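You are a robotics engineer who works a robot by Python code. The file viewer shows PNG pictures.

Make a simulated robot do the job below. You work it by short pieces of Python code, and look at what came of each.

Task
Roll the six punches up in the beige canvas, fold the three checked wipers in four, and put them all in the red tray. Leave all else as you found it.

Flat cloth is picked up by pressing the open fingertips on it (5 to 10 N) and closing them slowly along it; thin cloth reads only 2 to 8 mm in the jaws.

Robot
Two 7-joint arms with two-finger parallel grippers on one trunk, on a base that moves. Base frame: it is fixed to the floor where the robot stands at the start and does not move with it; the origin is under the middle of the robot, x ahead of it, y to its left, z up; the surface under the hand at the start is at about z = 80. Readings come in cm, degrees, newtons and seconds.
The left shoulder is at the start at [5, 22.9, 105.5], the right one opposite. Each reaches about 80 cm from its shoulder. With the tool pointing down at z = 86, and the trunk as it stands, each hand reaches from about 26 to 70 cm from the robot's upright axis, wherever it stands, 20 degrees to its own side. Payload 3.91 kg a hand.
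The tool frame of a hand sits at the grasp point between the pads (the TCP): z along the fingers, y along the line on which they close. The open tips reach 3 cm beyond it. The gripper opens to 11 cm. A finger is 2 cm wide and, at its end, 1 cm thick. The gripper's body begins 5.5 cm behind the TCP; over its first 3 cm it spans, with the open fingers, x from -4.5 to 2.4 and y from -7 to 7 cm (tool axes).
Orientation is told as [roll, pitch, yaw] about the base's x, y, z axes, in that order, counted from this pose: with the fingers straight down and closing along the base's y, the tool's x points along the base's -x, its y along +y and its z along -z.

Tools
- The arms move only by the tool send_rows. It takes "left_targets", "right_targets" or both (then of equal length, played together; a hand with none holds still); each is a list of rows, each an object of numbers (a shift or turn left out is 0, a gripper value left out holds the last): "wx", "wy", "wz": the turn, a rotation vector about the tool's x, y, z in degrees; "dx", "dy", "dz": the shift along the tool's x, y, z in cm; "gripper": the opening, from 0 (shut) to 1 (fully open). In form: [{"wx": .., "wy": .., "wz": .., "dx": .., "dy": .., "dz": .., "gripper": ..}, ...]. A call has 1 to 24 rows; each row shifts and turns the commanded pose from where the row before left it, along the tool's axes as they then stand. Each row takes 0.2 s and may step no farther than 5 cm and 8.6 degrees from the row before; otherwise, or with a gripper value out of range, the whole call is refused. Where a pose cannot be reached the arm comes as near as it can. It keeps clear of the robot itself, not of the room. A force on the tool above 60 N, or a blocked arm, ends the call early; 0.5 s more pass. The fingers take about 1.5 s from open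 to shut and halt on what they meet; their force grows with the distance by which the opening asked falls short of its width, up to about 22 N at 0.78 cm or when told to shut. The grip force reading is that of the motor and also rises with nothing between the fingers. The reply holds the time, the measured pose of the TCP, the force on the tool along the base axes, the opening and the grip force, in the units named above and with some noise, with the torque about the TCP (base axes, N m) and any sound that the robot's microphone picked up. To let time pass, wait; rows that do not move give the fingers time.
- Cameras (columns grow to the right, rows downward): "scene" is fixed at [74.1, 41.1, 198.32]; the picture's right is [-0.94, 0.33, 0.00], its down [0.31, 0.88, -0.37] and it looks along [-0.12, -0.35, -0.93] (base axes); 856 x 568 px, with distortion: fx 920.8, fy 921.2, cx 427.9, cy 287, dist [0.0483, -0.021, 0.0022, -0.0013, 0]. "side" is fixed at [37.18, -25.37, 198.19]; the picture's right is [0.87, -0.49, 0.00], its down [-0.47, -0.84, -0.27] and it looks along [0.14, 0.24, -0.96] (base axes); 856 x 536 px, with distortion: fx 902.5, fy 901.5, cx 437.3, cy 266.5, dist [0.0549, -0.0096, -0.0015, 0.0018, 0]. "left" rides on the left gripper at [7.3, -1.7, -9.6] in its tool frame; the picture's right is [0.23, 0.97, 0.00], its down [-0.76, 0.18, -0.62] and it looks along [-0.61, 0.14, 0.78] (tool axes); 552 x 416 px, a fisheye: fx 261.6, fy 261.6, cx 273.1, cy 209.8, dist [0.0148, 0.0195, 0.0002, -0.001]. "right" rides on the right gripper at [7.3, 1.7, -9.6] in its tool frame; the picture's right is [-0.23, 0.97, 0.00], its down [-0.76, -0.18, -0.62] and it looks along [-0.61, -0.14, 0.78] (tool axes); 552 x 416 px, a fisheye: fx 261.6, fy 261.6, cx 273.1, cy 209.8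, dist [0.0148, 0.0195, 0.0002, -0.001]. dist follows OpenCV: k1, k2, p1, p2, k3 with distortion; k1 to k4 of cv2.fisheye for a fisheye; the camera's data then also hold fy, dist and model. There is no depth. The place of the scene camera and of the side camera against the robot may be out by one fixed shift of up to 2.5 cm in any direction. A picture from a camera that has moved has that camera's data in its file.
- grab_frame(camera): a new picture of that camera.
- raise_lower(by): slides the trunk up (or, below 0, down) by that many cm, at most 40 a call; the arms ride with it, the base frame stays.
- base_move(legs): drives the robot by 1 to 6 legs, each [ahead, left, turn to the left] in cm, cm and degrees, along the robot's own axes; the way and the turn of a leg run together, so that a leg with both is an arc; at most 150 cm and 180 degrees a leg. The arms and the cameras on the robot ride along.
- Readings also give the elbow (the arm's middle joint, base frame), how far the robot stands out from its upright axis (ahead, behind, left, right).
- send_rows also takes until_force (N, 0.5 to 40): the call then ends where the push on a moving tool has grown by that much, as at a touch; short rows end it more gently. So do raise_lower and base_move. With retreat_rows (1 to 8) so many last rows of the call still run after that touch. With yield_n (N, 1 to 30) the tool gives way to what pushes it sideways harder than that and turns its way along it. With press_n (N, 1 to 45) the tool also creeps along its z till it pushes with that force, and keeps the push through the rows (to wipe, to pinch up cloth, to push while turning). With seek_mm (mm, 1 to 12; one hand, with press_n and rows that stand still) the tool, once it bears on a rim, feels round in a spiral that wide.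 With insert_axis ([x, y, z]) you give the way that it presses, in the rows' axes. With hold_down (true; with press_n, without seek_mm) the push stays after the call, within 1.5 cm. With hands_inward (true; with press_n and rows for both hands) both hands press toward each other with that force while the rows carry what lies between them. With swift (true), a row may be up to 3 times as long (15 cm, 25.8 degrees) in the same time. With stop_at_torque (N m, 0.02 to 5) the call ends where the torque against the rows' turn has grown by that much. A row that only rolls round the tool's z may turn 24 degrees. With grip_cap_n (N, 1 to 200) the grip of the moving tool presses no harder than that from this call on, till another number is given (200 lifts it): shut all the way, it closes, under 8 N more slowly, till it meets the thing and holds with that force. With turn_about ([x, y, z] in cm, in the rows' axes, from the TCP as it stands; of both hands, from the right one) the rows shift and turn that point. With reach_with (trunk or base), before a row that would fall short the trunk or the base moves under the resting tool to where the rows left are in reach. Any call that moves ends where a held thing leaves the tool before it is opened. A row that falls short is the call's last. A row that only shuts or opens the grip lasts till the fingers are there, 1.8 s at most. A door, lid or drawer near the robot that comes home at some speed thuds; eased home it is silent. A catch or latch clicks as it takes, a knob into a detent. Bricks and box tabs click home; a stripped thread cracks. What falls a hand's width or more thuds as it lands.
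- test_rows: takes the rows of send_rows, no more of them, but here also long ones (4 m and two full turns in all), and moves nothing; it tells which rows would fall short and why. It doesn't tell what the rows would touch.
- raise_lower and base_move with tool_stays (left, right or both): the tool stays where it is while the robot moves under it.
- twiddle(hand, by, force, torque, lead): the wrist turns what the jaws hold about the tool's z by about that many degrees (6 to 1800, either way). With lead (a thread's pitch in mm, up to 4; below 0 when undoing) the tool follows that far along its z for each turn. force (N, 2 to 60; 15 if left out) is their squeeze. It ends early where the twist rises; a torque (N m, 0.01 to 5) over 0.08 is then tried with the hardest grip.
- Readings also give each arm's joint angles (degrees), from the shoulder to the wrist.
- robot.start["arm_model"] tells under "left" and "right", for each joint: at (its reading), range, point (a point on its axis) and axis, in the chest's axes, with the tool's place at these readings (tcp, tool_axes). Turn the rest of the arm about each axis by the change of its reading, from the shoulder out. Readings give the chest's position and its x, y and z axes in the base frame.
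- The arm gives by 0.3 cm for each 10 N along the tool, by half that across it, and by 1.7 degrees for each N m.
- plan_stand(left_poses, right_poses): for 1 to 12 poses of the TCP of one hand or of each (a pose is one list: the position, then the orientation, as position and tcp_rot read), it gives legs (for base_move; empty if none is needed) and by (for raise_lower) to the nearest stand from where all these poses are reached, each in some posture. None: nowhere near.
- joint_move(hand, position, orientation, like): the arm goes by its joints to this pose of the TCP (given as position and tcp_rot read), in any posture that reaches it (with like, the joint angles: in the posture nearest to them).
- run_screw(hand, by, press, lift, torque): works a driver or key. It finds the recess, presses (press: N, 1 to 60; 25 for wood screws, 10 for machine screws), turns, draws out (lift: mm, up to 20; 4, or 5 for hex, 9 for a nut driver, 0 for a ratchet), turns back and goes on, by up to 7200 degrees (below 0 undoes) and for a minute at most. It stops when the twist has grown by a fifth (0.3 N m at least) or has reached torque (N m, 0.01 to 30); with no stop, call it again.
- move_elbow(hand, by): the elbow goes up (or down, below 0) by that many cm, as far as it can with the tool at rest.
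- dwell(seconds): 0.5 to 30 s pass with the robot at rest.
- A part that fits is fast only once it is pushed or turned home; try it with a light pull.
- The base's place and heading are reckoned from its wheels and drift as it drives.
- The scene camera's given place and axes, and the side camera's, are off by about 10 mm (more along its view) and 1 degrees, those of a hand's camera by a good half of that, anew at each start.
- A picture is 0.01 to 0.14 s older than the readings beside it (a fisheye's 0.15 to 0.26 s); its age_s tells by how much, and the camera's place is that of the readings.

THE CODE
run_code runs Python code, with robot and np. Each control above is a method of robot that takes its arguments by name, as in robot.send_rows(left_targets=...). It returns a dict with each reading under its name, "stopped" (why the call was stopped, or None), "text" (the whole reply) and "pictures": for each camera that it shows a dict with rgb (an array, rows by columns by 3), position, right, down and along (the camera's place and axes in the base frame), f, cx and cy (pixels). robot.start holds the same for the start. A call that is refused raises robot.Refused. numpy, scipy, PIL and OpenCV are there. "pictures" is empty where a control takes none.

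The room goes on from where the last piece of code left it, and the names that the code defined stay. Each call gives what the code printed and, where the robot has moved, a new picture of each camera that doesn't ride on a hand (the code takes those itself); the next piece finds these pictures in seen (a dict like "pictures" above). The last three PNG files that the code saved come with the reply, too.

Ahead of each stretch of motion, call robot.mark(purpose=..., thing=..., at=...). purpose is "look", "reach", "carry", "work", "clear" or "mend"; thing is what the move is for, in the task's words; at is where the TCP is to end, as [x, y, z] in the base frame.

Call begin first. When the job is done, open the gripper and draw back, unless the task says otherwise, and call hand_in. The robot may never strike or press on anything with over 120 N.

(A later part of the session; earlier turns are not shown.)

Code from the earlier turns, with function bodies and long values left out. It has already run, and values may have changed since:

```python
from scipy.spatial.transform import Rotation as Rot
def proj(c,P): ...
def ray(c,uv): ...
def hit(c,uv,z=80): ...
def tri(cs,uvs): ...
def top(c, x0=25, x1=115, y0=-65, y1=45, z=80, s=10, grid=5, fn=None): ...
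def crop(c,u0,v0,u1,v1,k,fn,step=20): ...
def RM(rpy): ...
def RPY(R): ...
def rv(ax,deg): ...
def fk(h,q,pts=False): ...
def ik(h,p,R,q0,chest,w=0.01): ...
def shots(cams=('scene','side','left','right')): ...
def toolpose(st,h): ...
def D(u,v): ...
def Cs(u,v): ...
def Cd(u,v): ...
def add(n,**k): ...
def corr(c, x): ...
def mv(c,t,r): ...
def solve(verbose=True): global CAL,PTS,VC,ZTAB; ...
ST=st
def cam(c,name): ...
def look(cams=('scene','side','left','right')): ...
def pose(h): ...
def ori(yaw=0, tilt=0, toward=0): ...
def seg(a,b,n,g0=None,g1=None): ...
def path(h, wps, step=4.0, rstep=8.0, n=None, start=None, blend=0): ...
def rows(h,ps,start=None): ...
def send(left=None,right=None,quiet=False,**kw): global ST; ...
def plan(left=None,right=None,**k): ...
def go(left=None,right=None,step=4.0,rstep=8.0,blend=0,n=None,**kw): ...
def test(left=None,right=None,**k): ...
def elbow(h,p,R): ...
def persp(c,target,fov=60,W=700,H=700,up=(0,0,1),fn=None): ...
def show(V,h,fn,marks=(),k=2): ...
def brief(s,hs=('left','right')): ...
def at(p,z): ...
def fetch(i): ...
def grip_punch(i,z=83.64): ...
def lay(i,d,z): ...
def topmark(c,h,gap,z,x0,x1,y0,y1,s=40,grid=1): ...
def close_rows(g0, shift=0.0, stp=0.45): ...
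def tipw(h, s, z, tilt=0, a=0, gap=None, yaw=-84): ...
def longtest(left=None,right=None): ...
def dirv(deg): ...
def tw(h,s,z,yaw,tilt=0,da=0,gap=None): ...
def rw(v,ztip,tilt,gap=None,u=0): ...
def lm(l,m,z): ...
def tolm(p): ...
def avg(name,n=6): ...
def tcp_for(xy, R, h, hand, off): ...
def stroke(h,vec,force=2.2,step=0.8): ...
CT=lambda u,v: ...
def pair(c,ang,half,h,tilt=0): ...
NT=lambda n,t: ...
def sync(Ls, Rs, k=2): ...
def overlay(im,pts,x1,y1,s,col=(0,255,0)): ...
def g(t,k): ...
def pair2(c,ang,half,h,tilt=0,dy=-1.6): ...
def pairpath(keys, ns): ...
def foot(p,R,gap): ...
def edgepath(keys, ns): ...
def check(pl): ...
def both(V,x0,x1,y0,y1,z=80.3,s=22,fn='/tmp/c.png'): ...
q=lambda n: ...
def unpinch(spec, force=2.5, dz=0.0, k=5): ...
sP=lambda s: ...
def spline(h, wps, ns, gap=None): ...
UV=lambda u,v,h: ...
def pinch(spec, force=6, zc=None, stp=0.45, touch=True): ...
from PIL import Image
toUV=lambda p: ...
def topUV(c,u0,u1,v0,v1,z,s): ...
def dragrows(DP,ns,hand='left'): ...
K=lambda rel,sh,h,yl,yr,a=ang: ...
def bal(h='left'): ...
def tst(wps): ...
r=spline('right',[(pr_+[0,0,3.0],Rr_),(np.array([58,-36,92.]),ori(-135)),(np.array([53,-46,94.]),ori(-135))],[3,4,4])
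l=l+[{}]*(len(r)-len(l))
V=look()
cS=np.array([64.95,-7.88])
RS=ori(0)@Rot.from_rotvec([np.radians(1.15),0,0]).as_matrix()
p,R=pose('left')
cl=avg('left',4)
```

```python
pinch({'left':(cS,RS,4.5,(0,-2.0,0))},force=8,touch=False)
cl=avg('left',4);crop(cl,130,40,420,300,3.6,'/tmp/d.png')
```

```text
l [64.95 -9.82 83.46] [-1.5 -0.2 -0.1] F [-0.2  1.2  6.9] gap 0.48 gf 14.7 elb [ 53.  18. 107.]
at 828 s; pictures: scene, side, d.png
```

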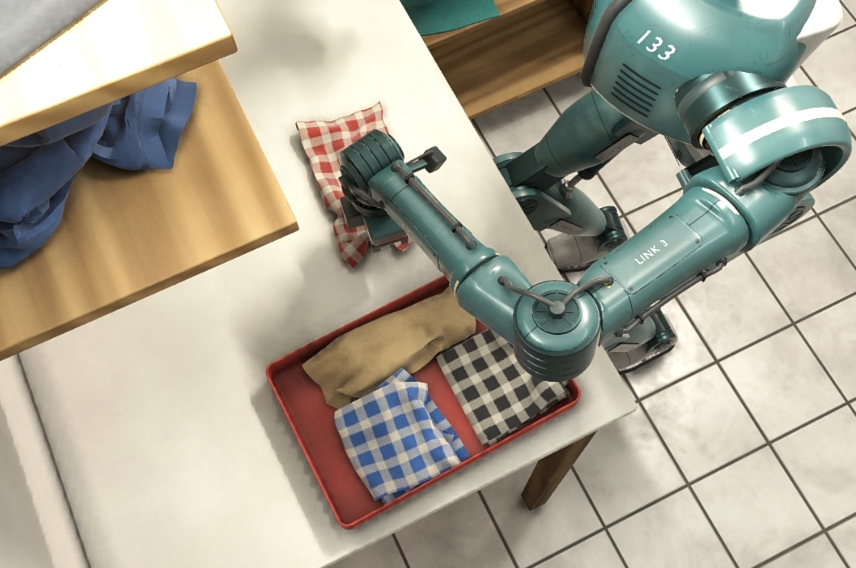

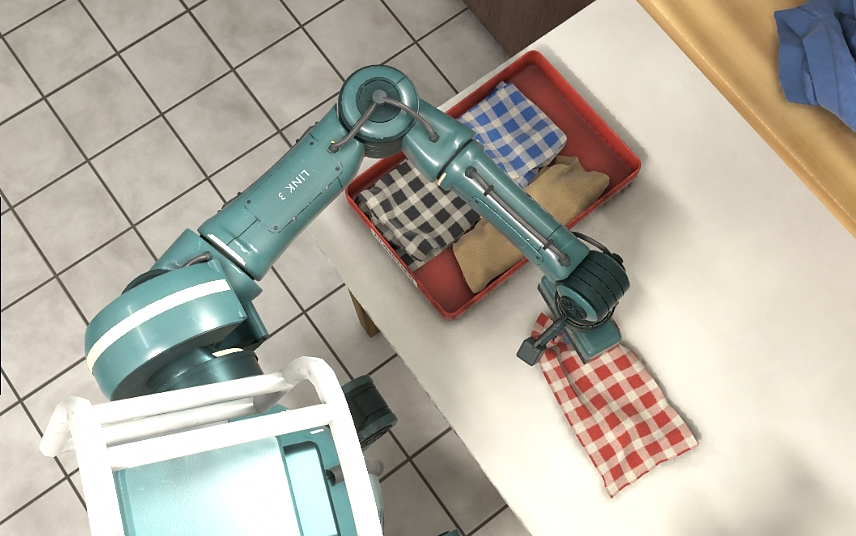

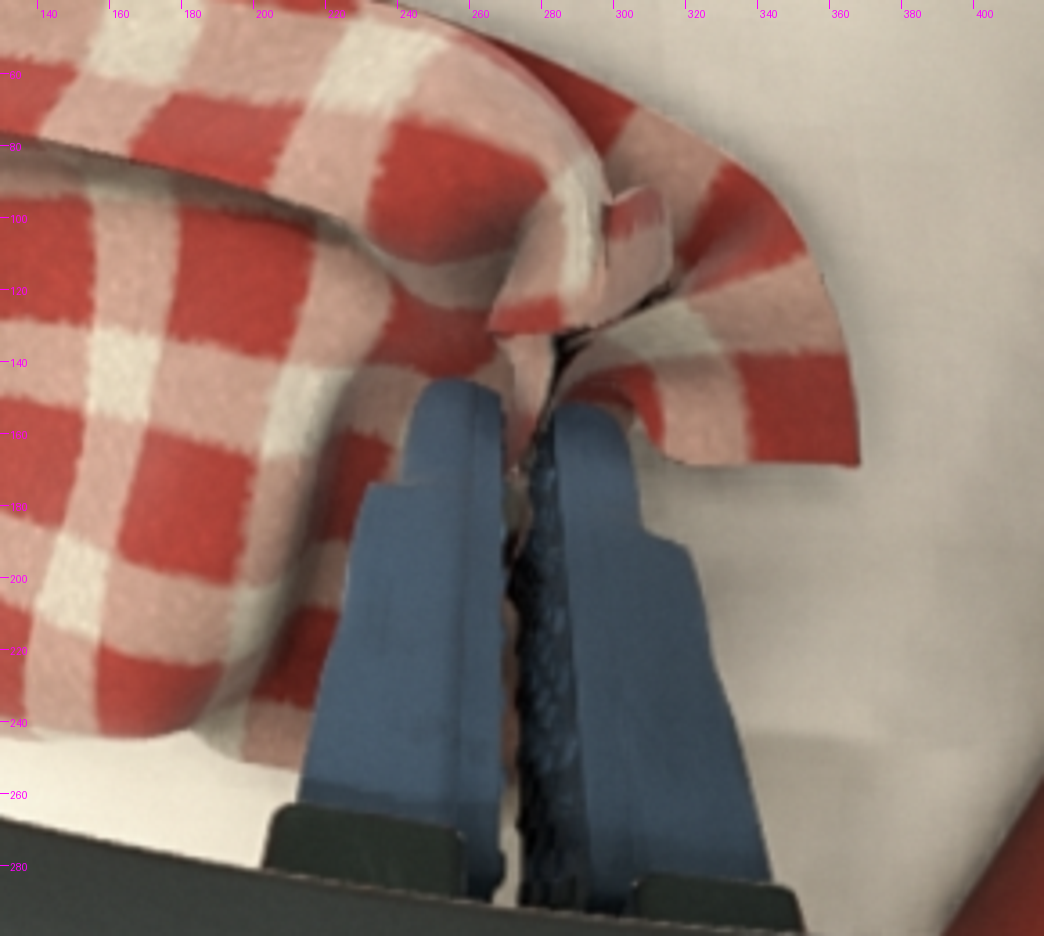

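```python
robot.mark(purpose='carry',thing='red checked wiper',at=[64.8,-11.5,89.5])
r=spline('left',[(np.array([64.9,-10.0,85.2]),ori(0)),(np.array([64.8,-11.5,89.5]),ori(0))],[3,4])
send(left=r+[{}])
V=look()
both(V,52,80,-38,2,z=80.5,s=23,fn='/tmp/c.png')
cl=avg('left',4);crop(cl,60,20,480,300,3,'/tmp/d.png')
cc=avg('scene',5);crop(cc,280,90,460,300,4.5,'/tmp/e.png')
```

```text
l [ 64.74 -11.58  89.17] [0.3 0.  0. ] F [-0.4 -0.5  0.3] gap 0.44 gf 13.6 elb [ 54.  16. 110.]
at 830 s; pictures: scene, side, c.png, d.png, e.png
```

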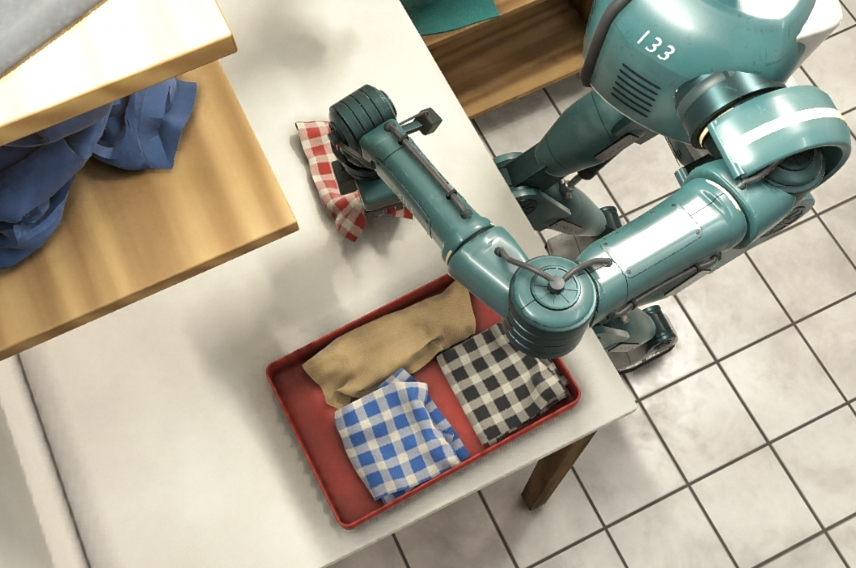

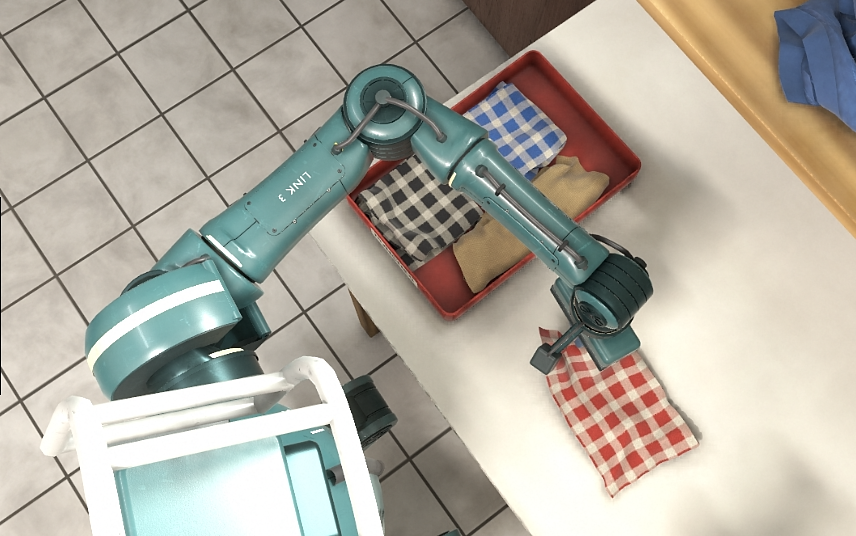

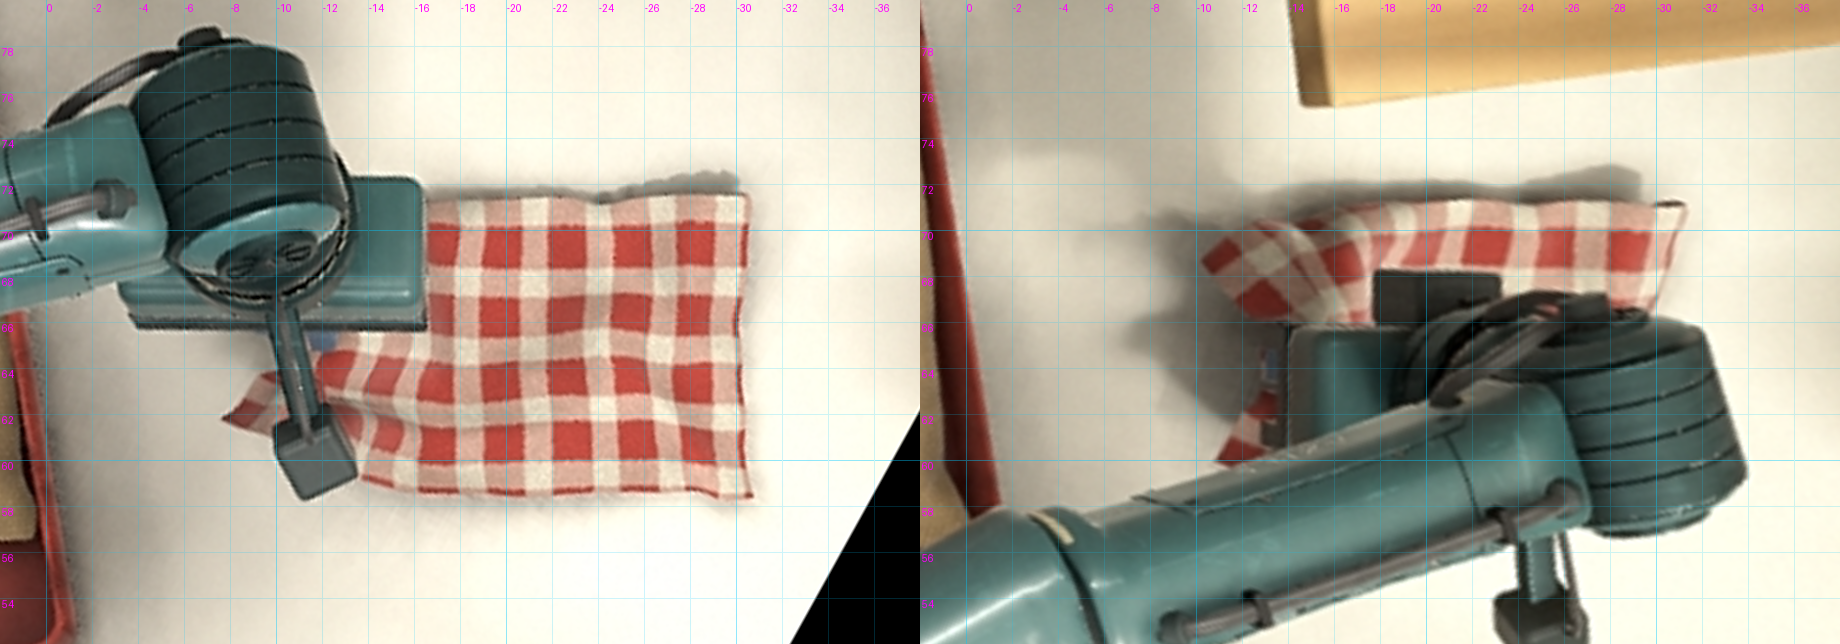

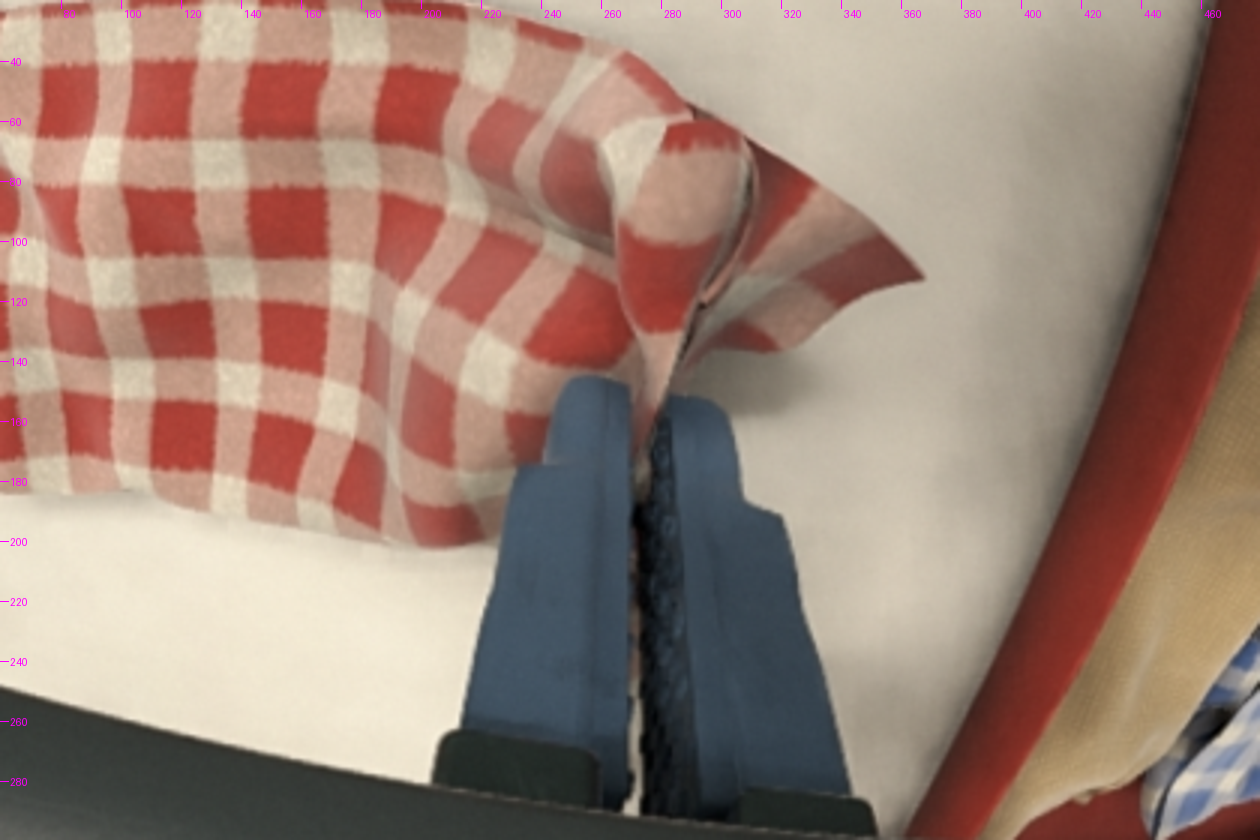

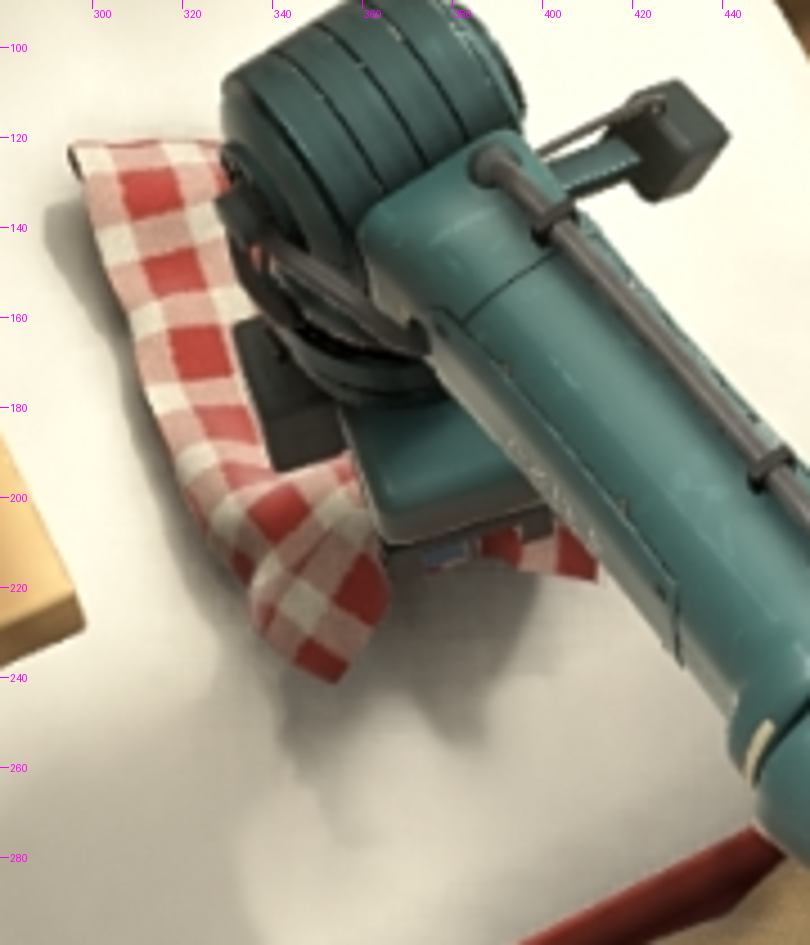

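```python
robot.mark(purpose='carry',thing='red checked wiper',at=[63.5,-12.5,110.5])
r=spline('left',[(np.array([64.4,-14.0,98.]),ori(0)),(np.array([63.9,-14.0,106.]),ori(4)),(np.array([63.5,-12.5,110.5]),ori(14))],[4,4,4])
if check({'left':r}): send(left=r+[{}])
V=look()
cl=avg('left',4);cc=avg('scene',5);cs=avg('side',5)
a=crop(cl,130,0,420,260,3,None);b=crop(cc,290,60,460,260,4,None)
im=Image.new('RGB',(a.size[0]+b.size[0],max(a.size[1],b.size[1])));im.paste(a,(0,0));im.paste(b,(a.size[0],0));im.save('/tmp/c.png')
Image.fromarray(V['right']['rgb']).resize((1104,832)).save('/tmp/d.png')
```

```text
every row is in reach
  l [ 63.59 -12.48 110.43] [-0.1  0.4 13.9] F [-0.2 -0.9 -0.6] gap 0.44 gf 13.9 elb [ 50.  13. 121.]
at 835 s; pictures: scene, side, c.png, d.png
```

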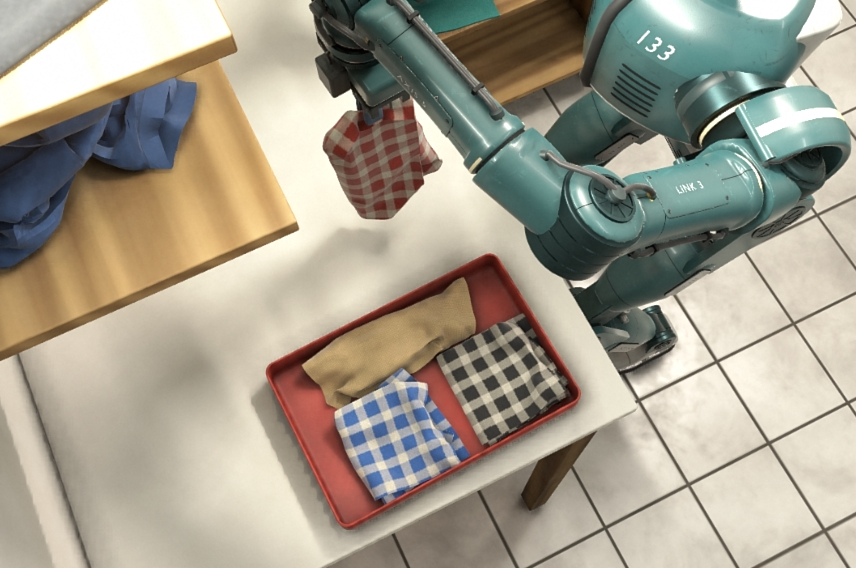

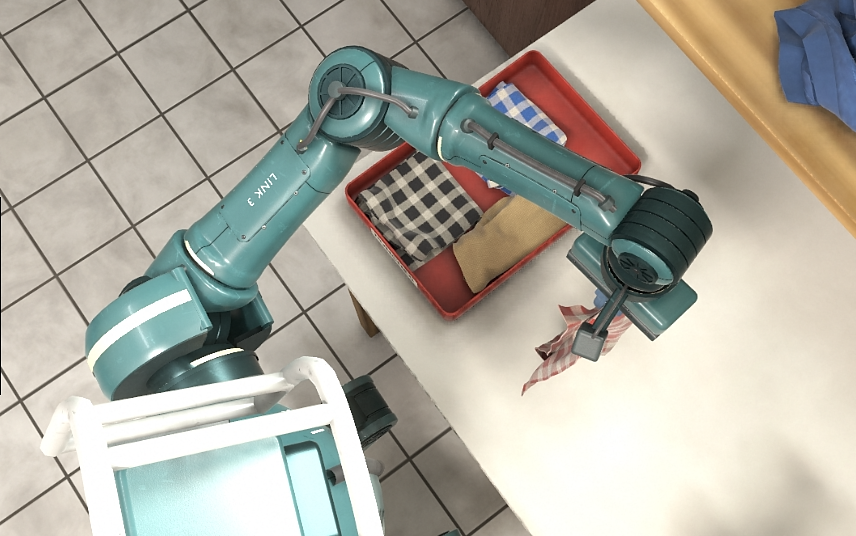

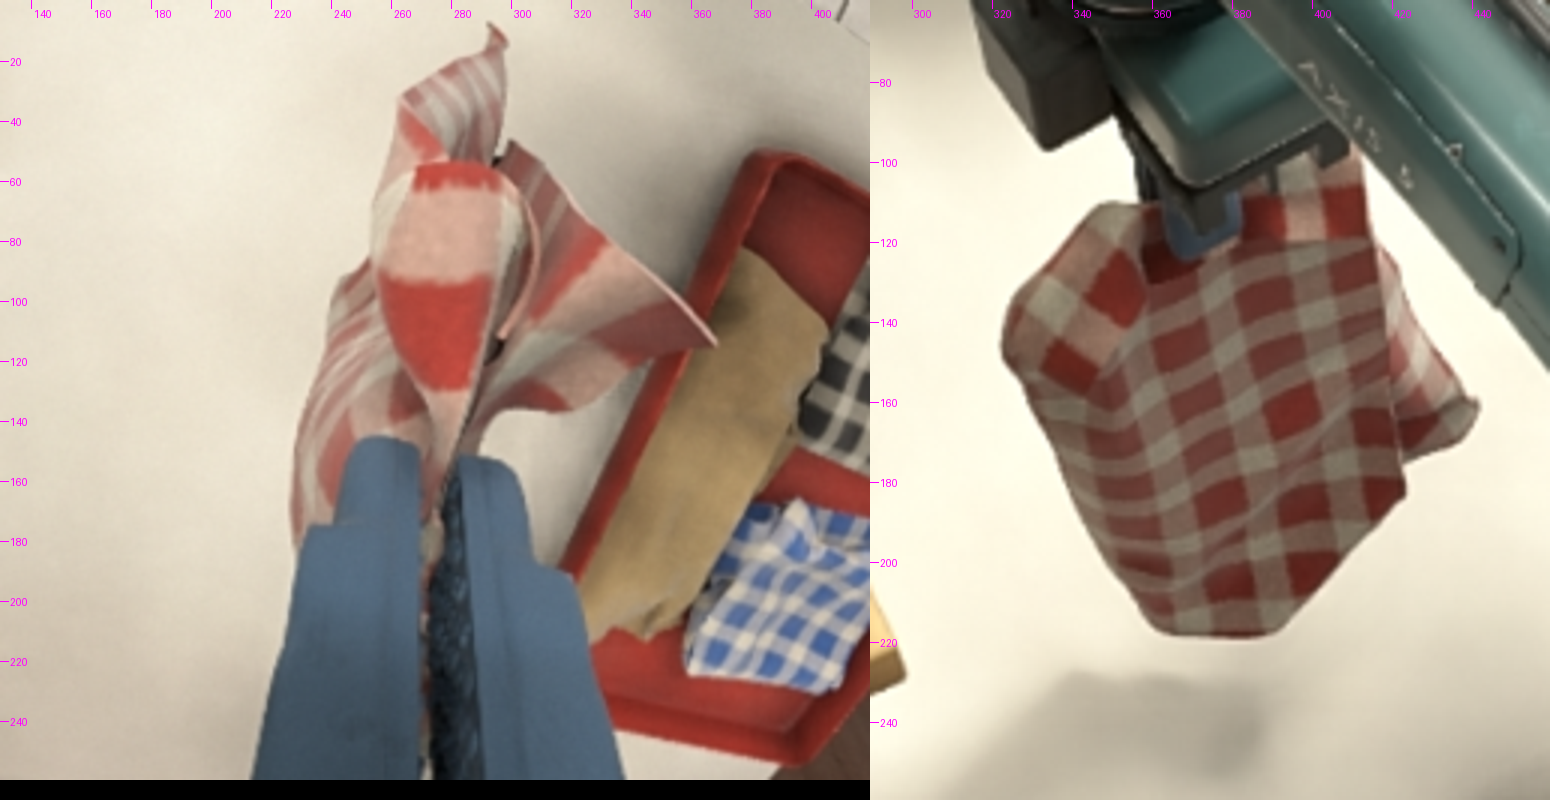

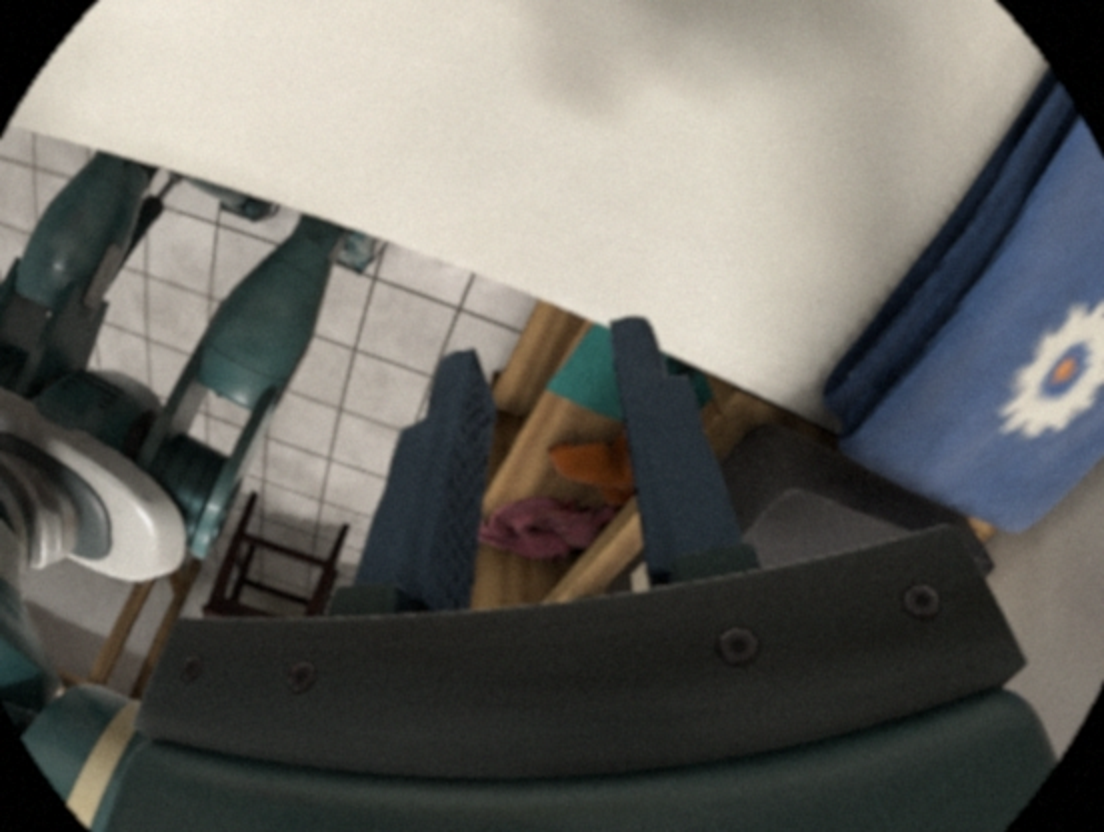

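```python
cl=avg('left',6);cc=avg('scene',10);cs=avg('side',10)
a=crop(cc,315,85,450,230,6.5,None);b=crop(cs,510,280,650,405,7,None)
im=Image.new('RGB',(a.size[0]+b.size[0],max(a.size[1],b.size[1])));im.paste(a,(0,0));im.paste(b,(a.size[0],0));im.save('/tmp/c.png')
crop(cl,210,0,380,190,5.5,'/tmp/d.png')
```

```text
at 835 s; pictures: c.png, d.png
```

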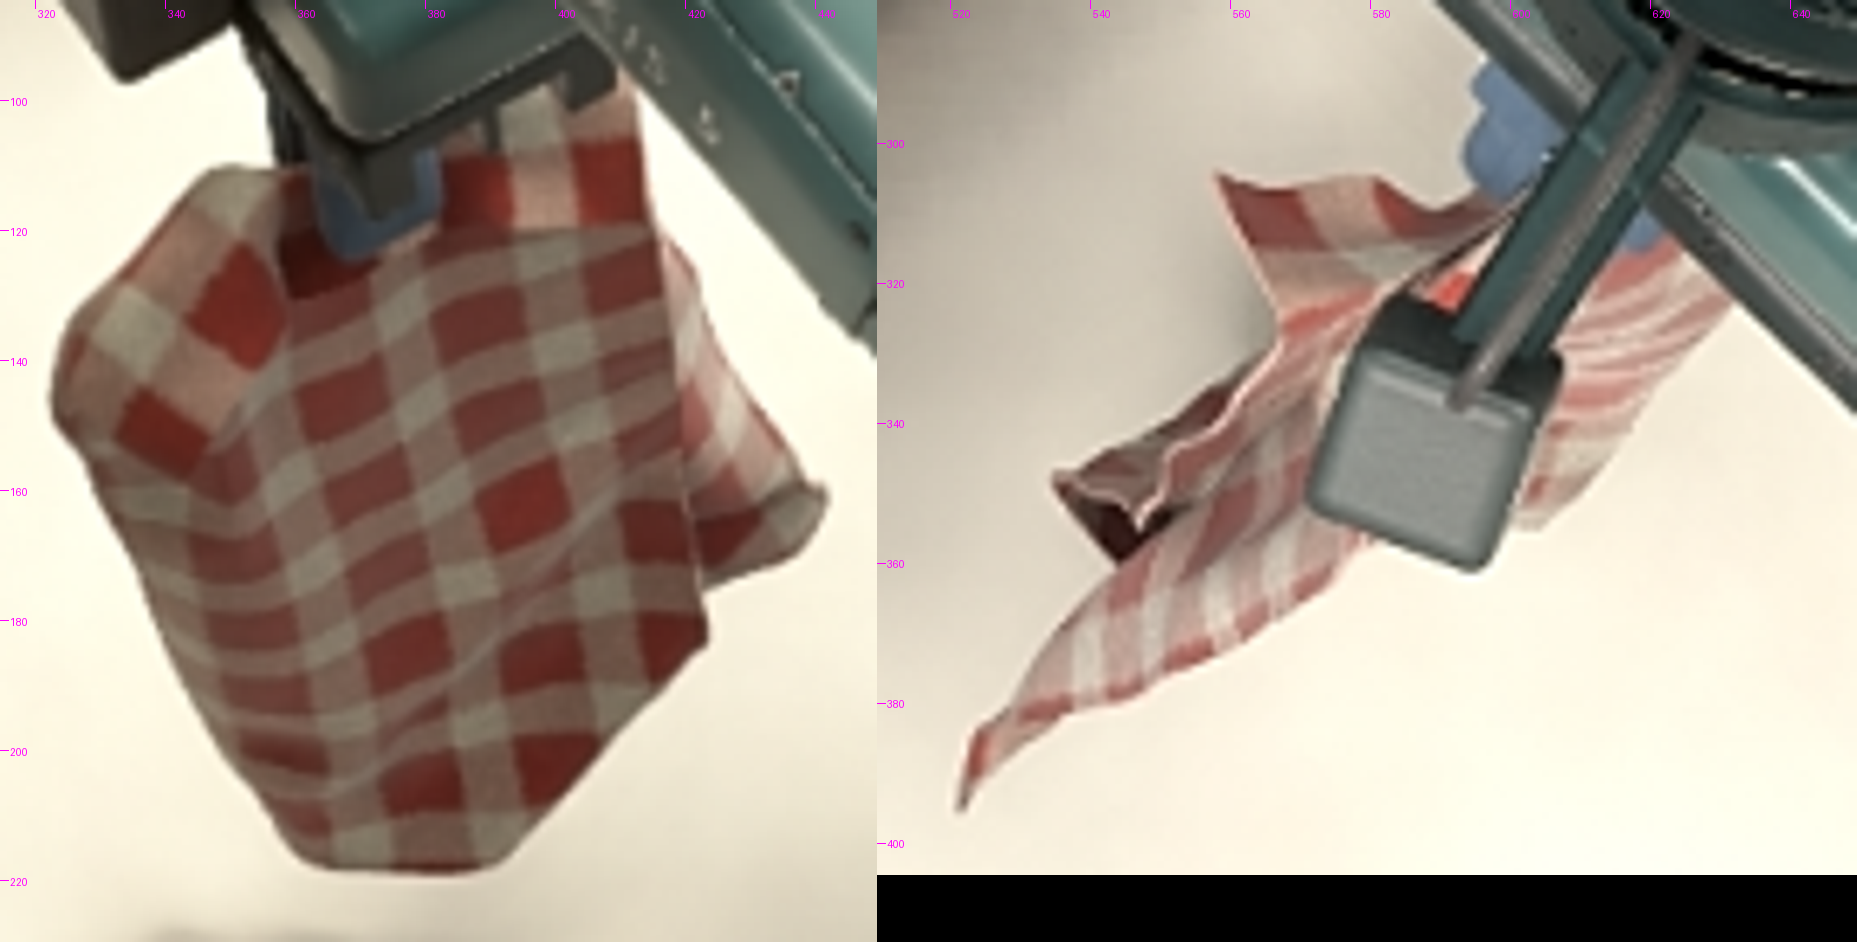

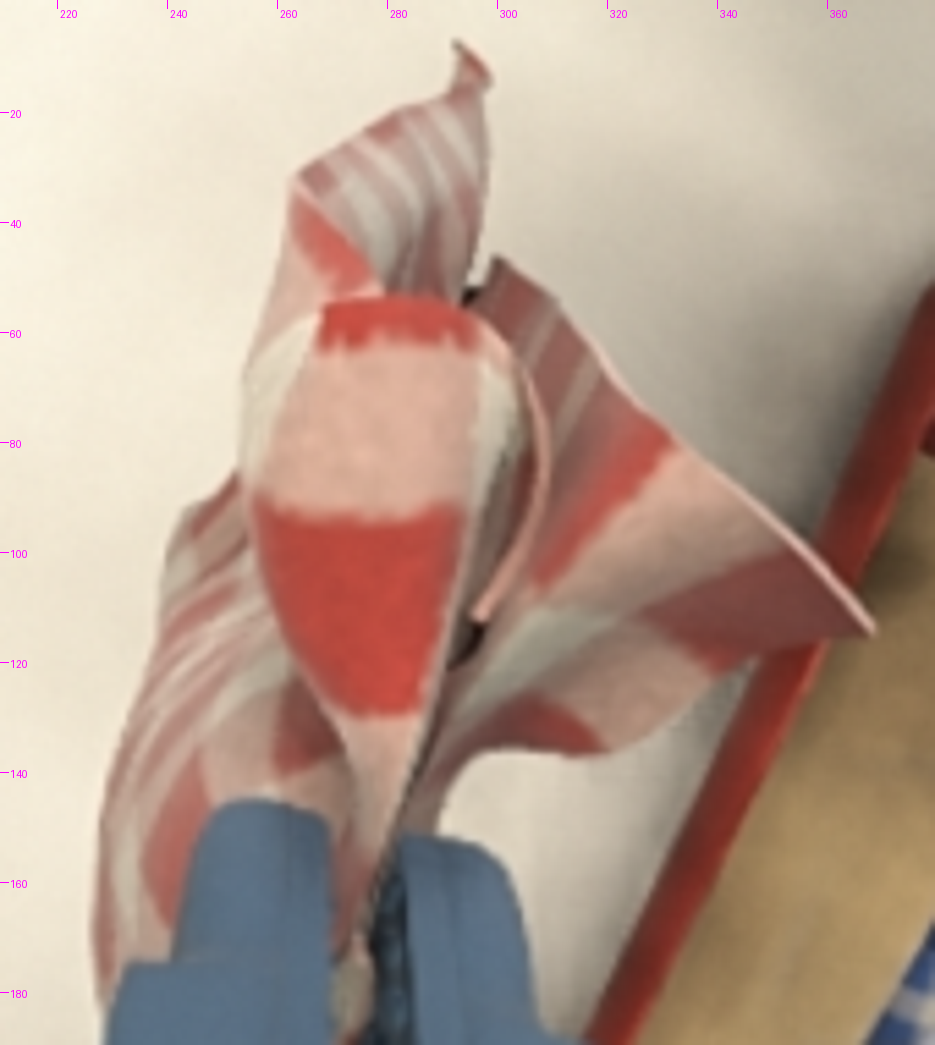

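```python
for nm,a,b,c in (('top layer bottom corner',(440,159),(521.5,395),(292.5,7)),('lower layer kink',(423,183),(535,347),None),('lower layer top corner',(413.5,120),(558,304.5),(369,114)),('lower edge wave',(420,160),(547,355),(300,46))):
    print(nm,'scene+side',tri([cc,cs],[a,b]))
    if c: print('   side+left',tri([cs,cl],[b,c]))
for P in [(392,218),(362,218)]:
    print([hit(cc,[P],z).round(1).tolist() for z in (84,86,88)])
print(hit(cs,[(603,355)],86),hit(cs,[(603,355)],88))
```

```text
top layer bottom corner scene+side (array([ 54.21, -14.9 ,  87.24]), [0.12299642652622464, 0.12299642652620484])
   side+left (array([ 54.32, -14.62,  85.71]), [0.1000373221244678, 0.10003732212446295])
lower layer kink scene+side (array([ 58.06, -10.9 ,  90.05]), [0.008538386021729285, 0.008538386021744537])
lower layer top corner scene+side (array([ 59.01, -10.31, 107.19]), [0.0013795918117071684, 0.0013795918116904088])
   side+left (array([ 58.91, -10.4 , 108.41]), [0.21531578379860802, 0.215315783798606])
lower edge wave scene+side (array([ 57.98, -12.68,  93.23]), [0.1864959688972252, 0.18649596889723377])
   side+left (array([ 58.07, -12.62,  93.63]), [0.19981306666312806, 0.1998130666631275])
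[[[62.9, -10.3, 84.0]], [[63.1, -9.4, 86.0]], [[63.3, -8.4, 88.0]]]
[[[66.7, -11.6, 84.0]], [[66.9, -10.7, 86.0]], [[67.0, -9.7, 88.0]]]
[[ 65.7  -15.41  86.  ]] [[ 65.18 -15.56  88.  ]]
at 835 s; pictures: none, as the robot has not moved
```

```python
robot.mark(purpose='mend',thing='red checked wiper',at=[63.5,-12.5,110.5])
r=[{'dy':-3.5},{'dy':7},{'dy':-7},{'dy':7},{'dy':-7},{'dy':3.5}]+[{}]*6
send(left=r,swift=True)
robot.dwell(seconds=0.8)
cl=avg('left',4);cc=avg('scene',6);cs=avg('side',6)
a=crop(cc,305,85,460,240,6,None);b=crop(cs,500,270,650,410,6.3,None)
im=Image.new('RGB',(a.size[0]+b.size[0],max(a.size[1],b.size[1])));im.paste(a,(0,0));im.paste(b,(a.size[0],0));im.save('/tmp/c.png')
crop(cl,190,0,400,190,4.5,'/tmp/d.png')
```

```text
l [ 63.62 -12.48 110.48] [-0.1  0.3 13.9] F [-0.2 -0.3  0. ] gap 0.44 gf 14.3 elb [ 50.  13. 121.]
at 839 s; pictures: scene, side, c.png, d.png
```

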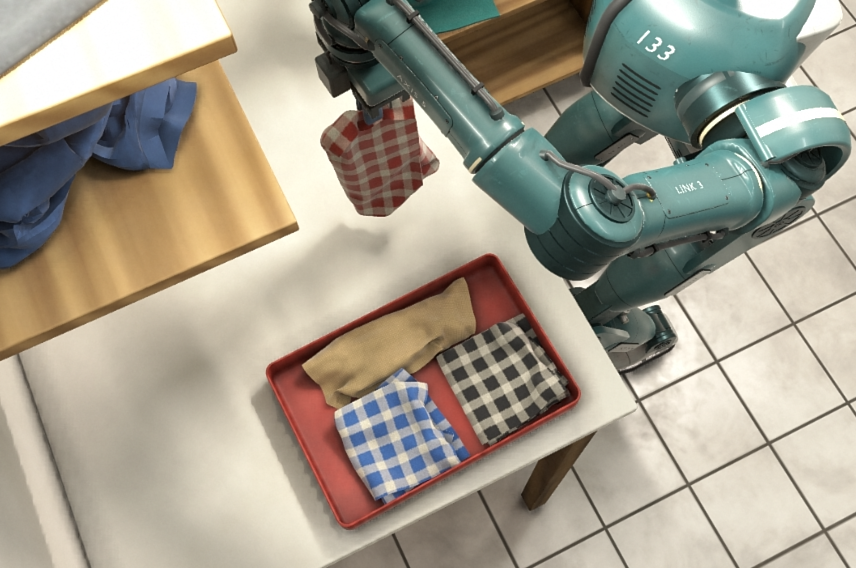

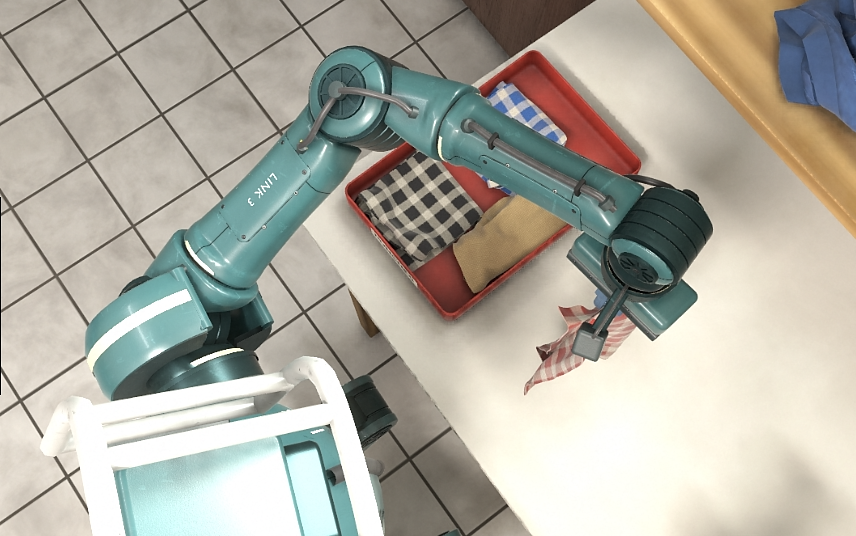

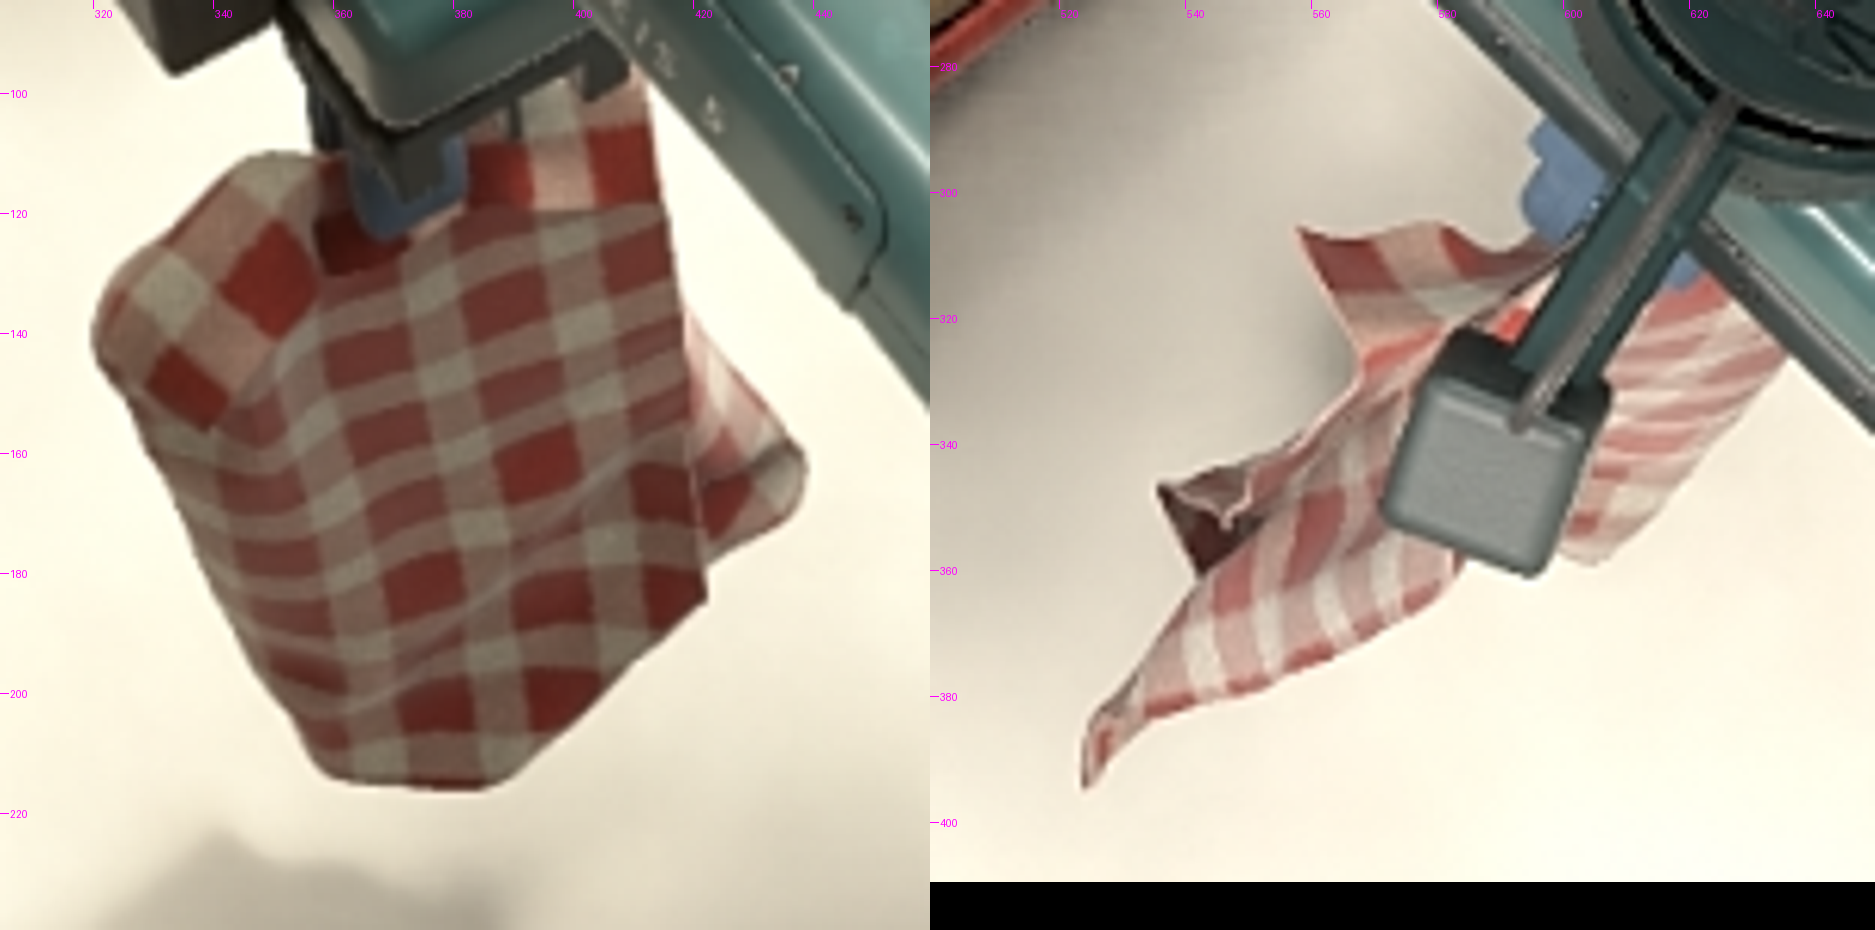

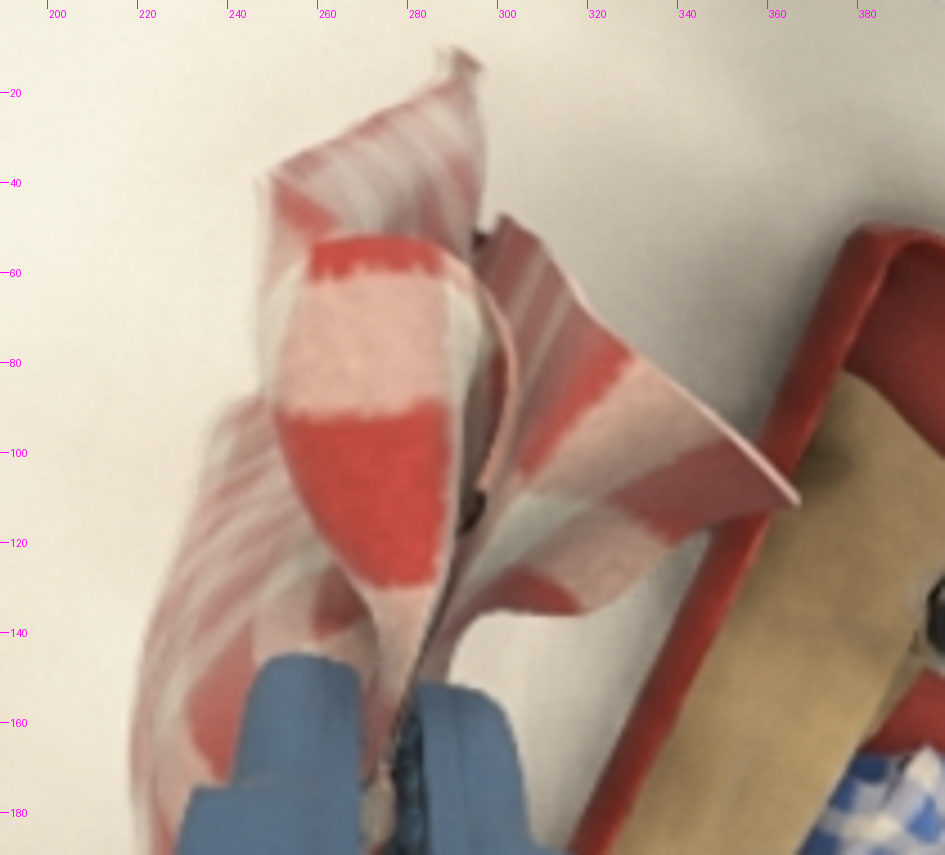

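```python
cc=avg('scene',6)
im=topUV(cc,-19,19,-14,14,81.8,30)
Image.fromarray(im).save('/tmp/c.png') if not isinstance(im,Image.Image) else im.save('/tmp/c.png')
V=look(['side','left','scene'])
crop(cc,250,240,600,540,3.4,'/tmp/d.png')
```

```text
at 839 s; pictures: c.png, d.png
```

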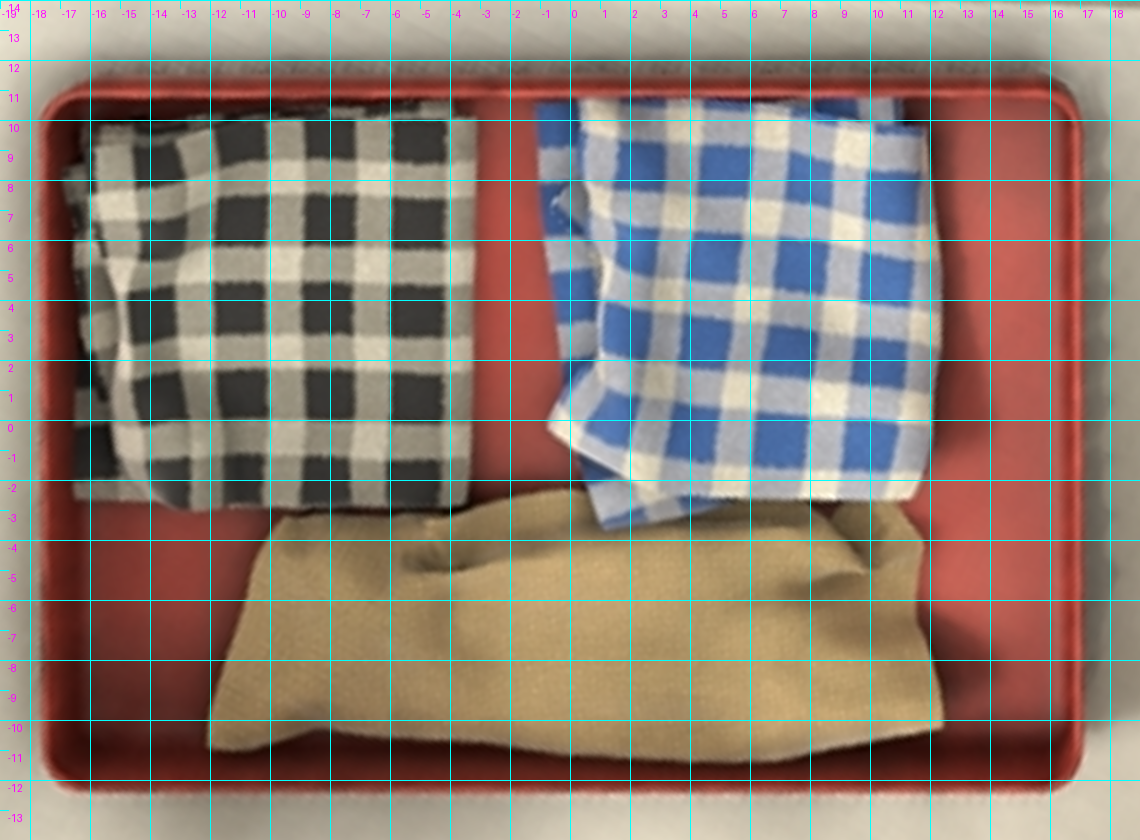

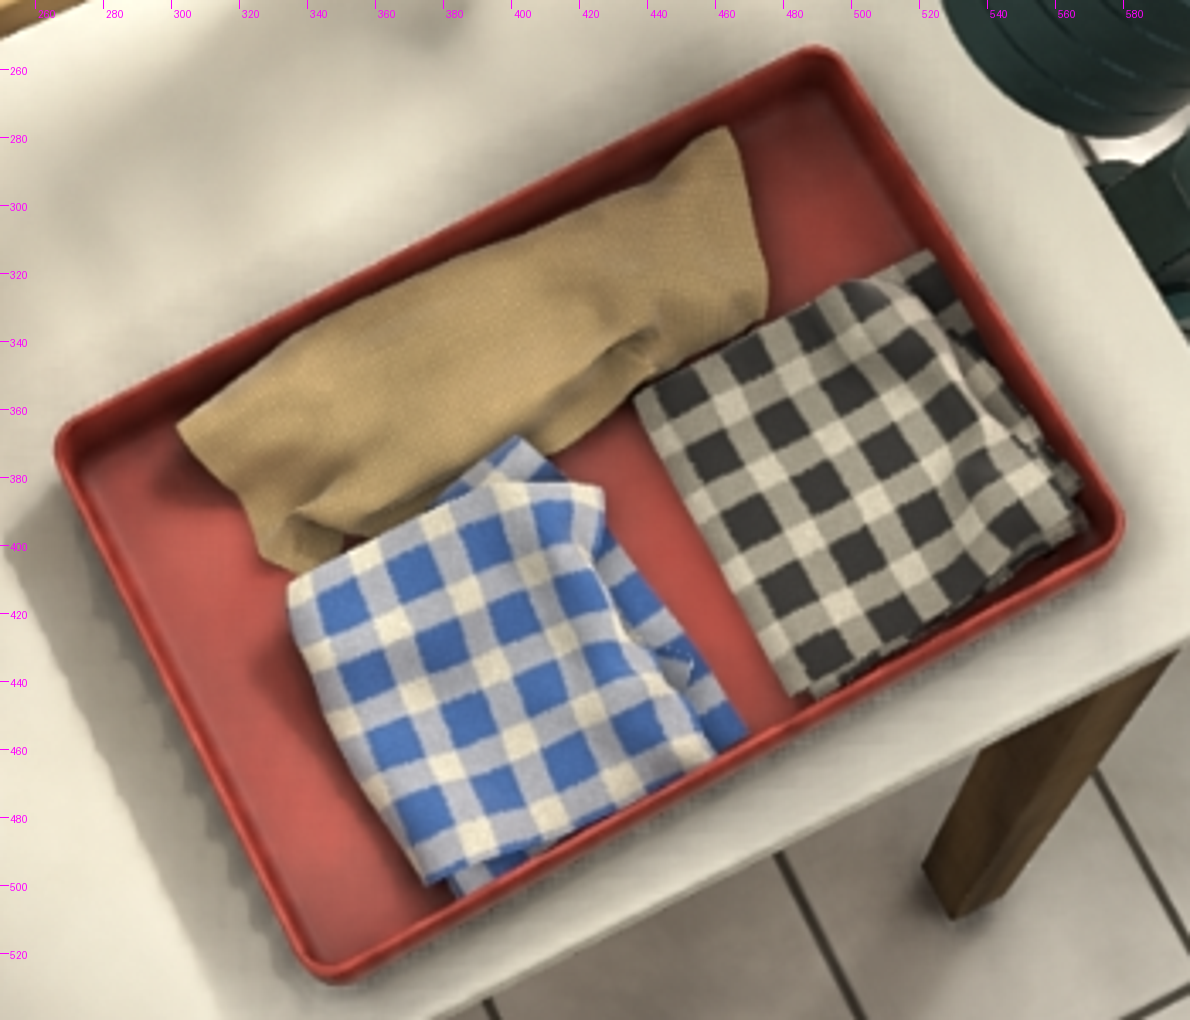

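```python
n0=-13.5
def seq(w):
    r=rows('left',[(p,R,None) for p,R in w]);print(robot.test_rows(left_targets=r)['text'][:500])
w=[(np.array([59,-2,111.3]),ori(45)),(np.array([54.5,9,111.3]),ori(78)),(UV(n0-0.9,6.2,26.3),ori(93)),(UV(n0-0.7,6.2,23.8),ori(93)),(UV(n0+1.3,5.9,22.2),ori(93)),(UV(n0+8.2,5.0,17.4),ori(94)),(UV(n0+15.3,4.2,11.6),ori(96)),(UV(n0+11.9,4,11.7),ori(99)),(UV(n0+4,3,3),ori(99))]
seq(w)
```

```text
every row is in reach
at 839 s; pictures: scene, side
```

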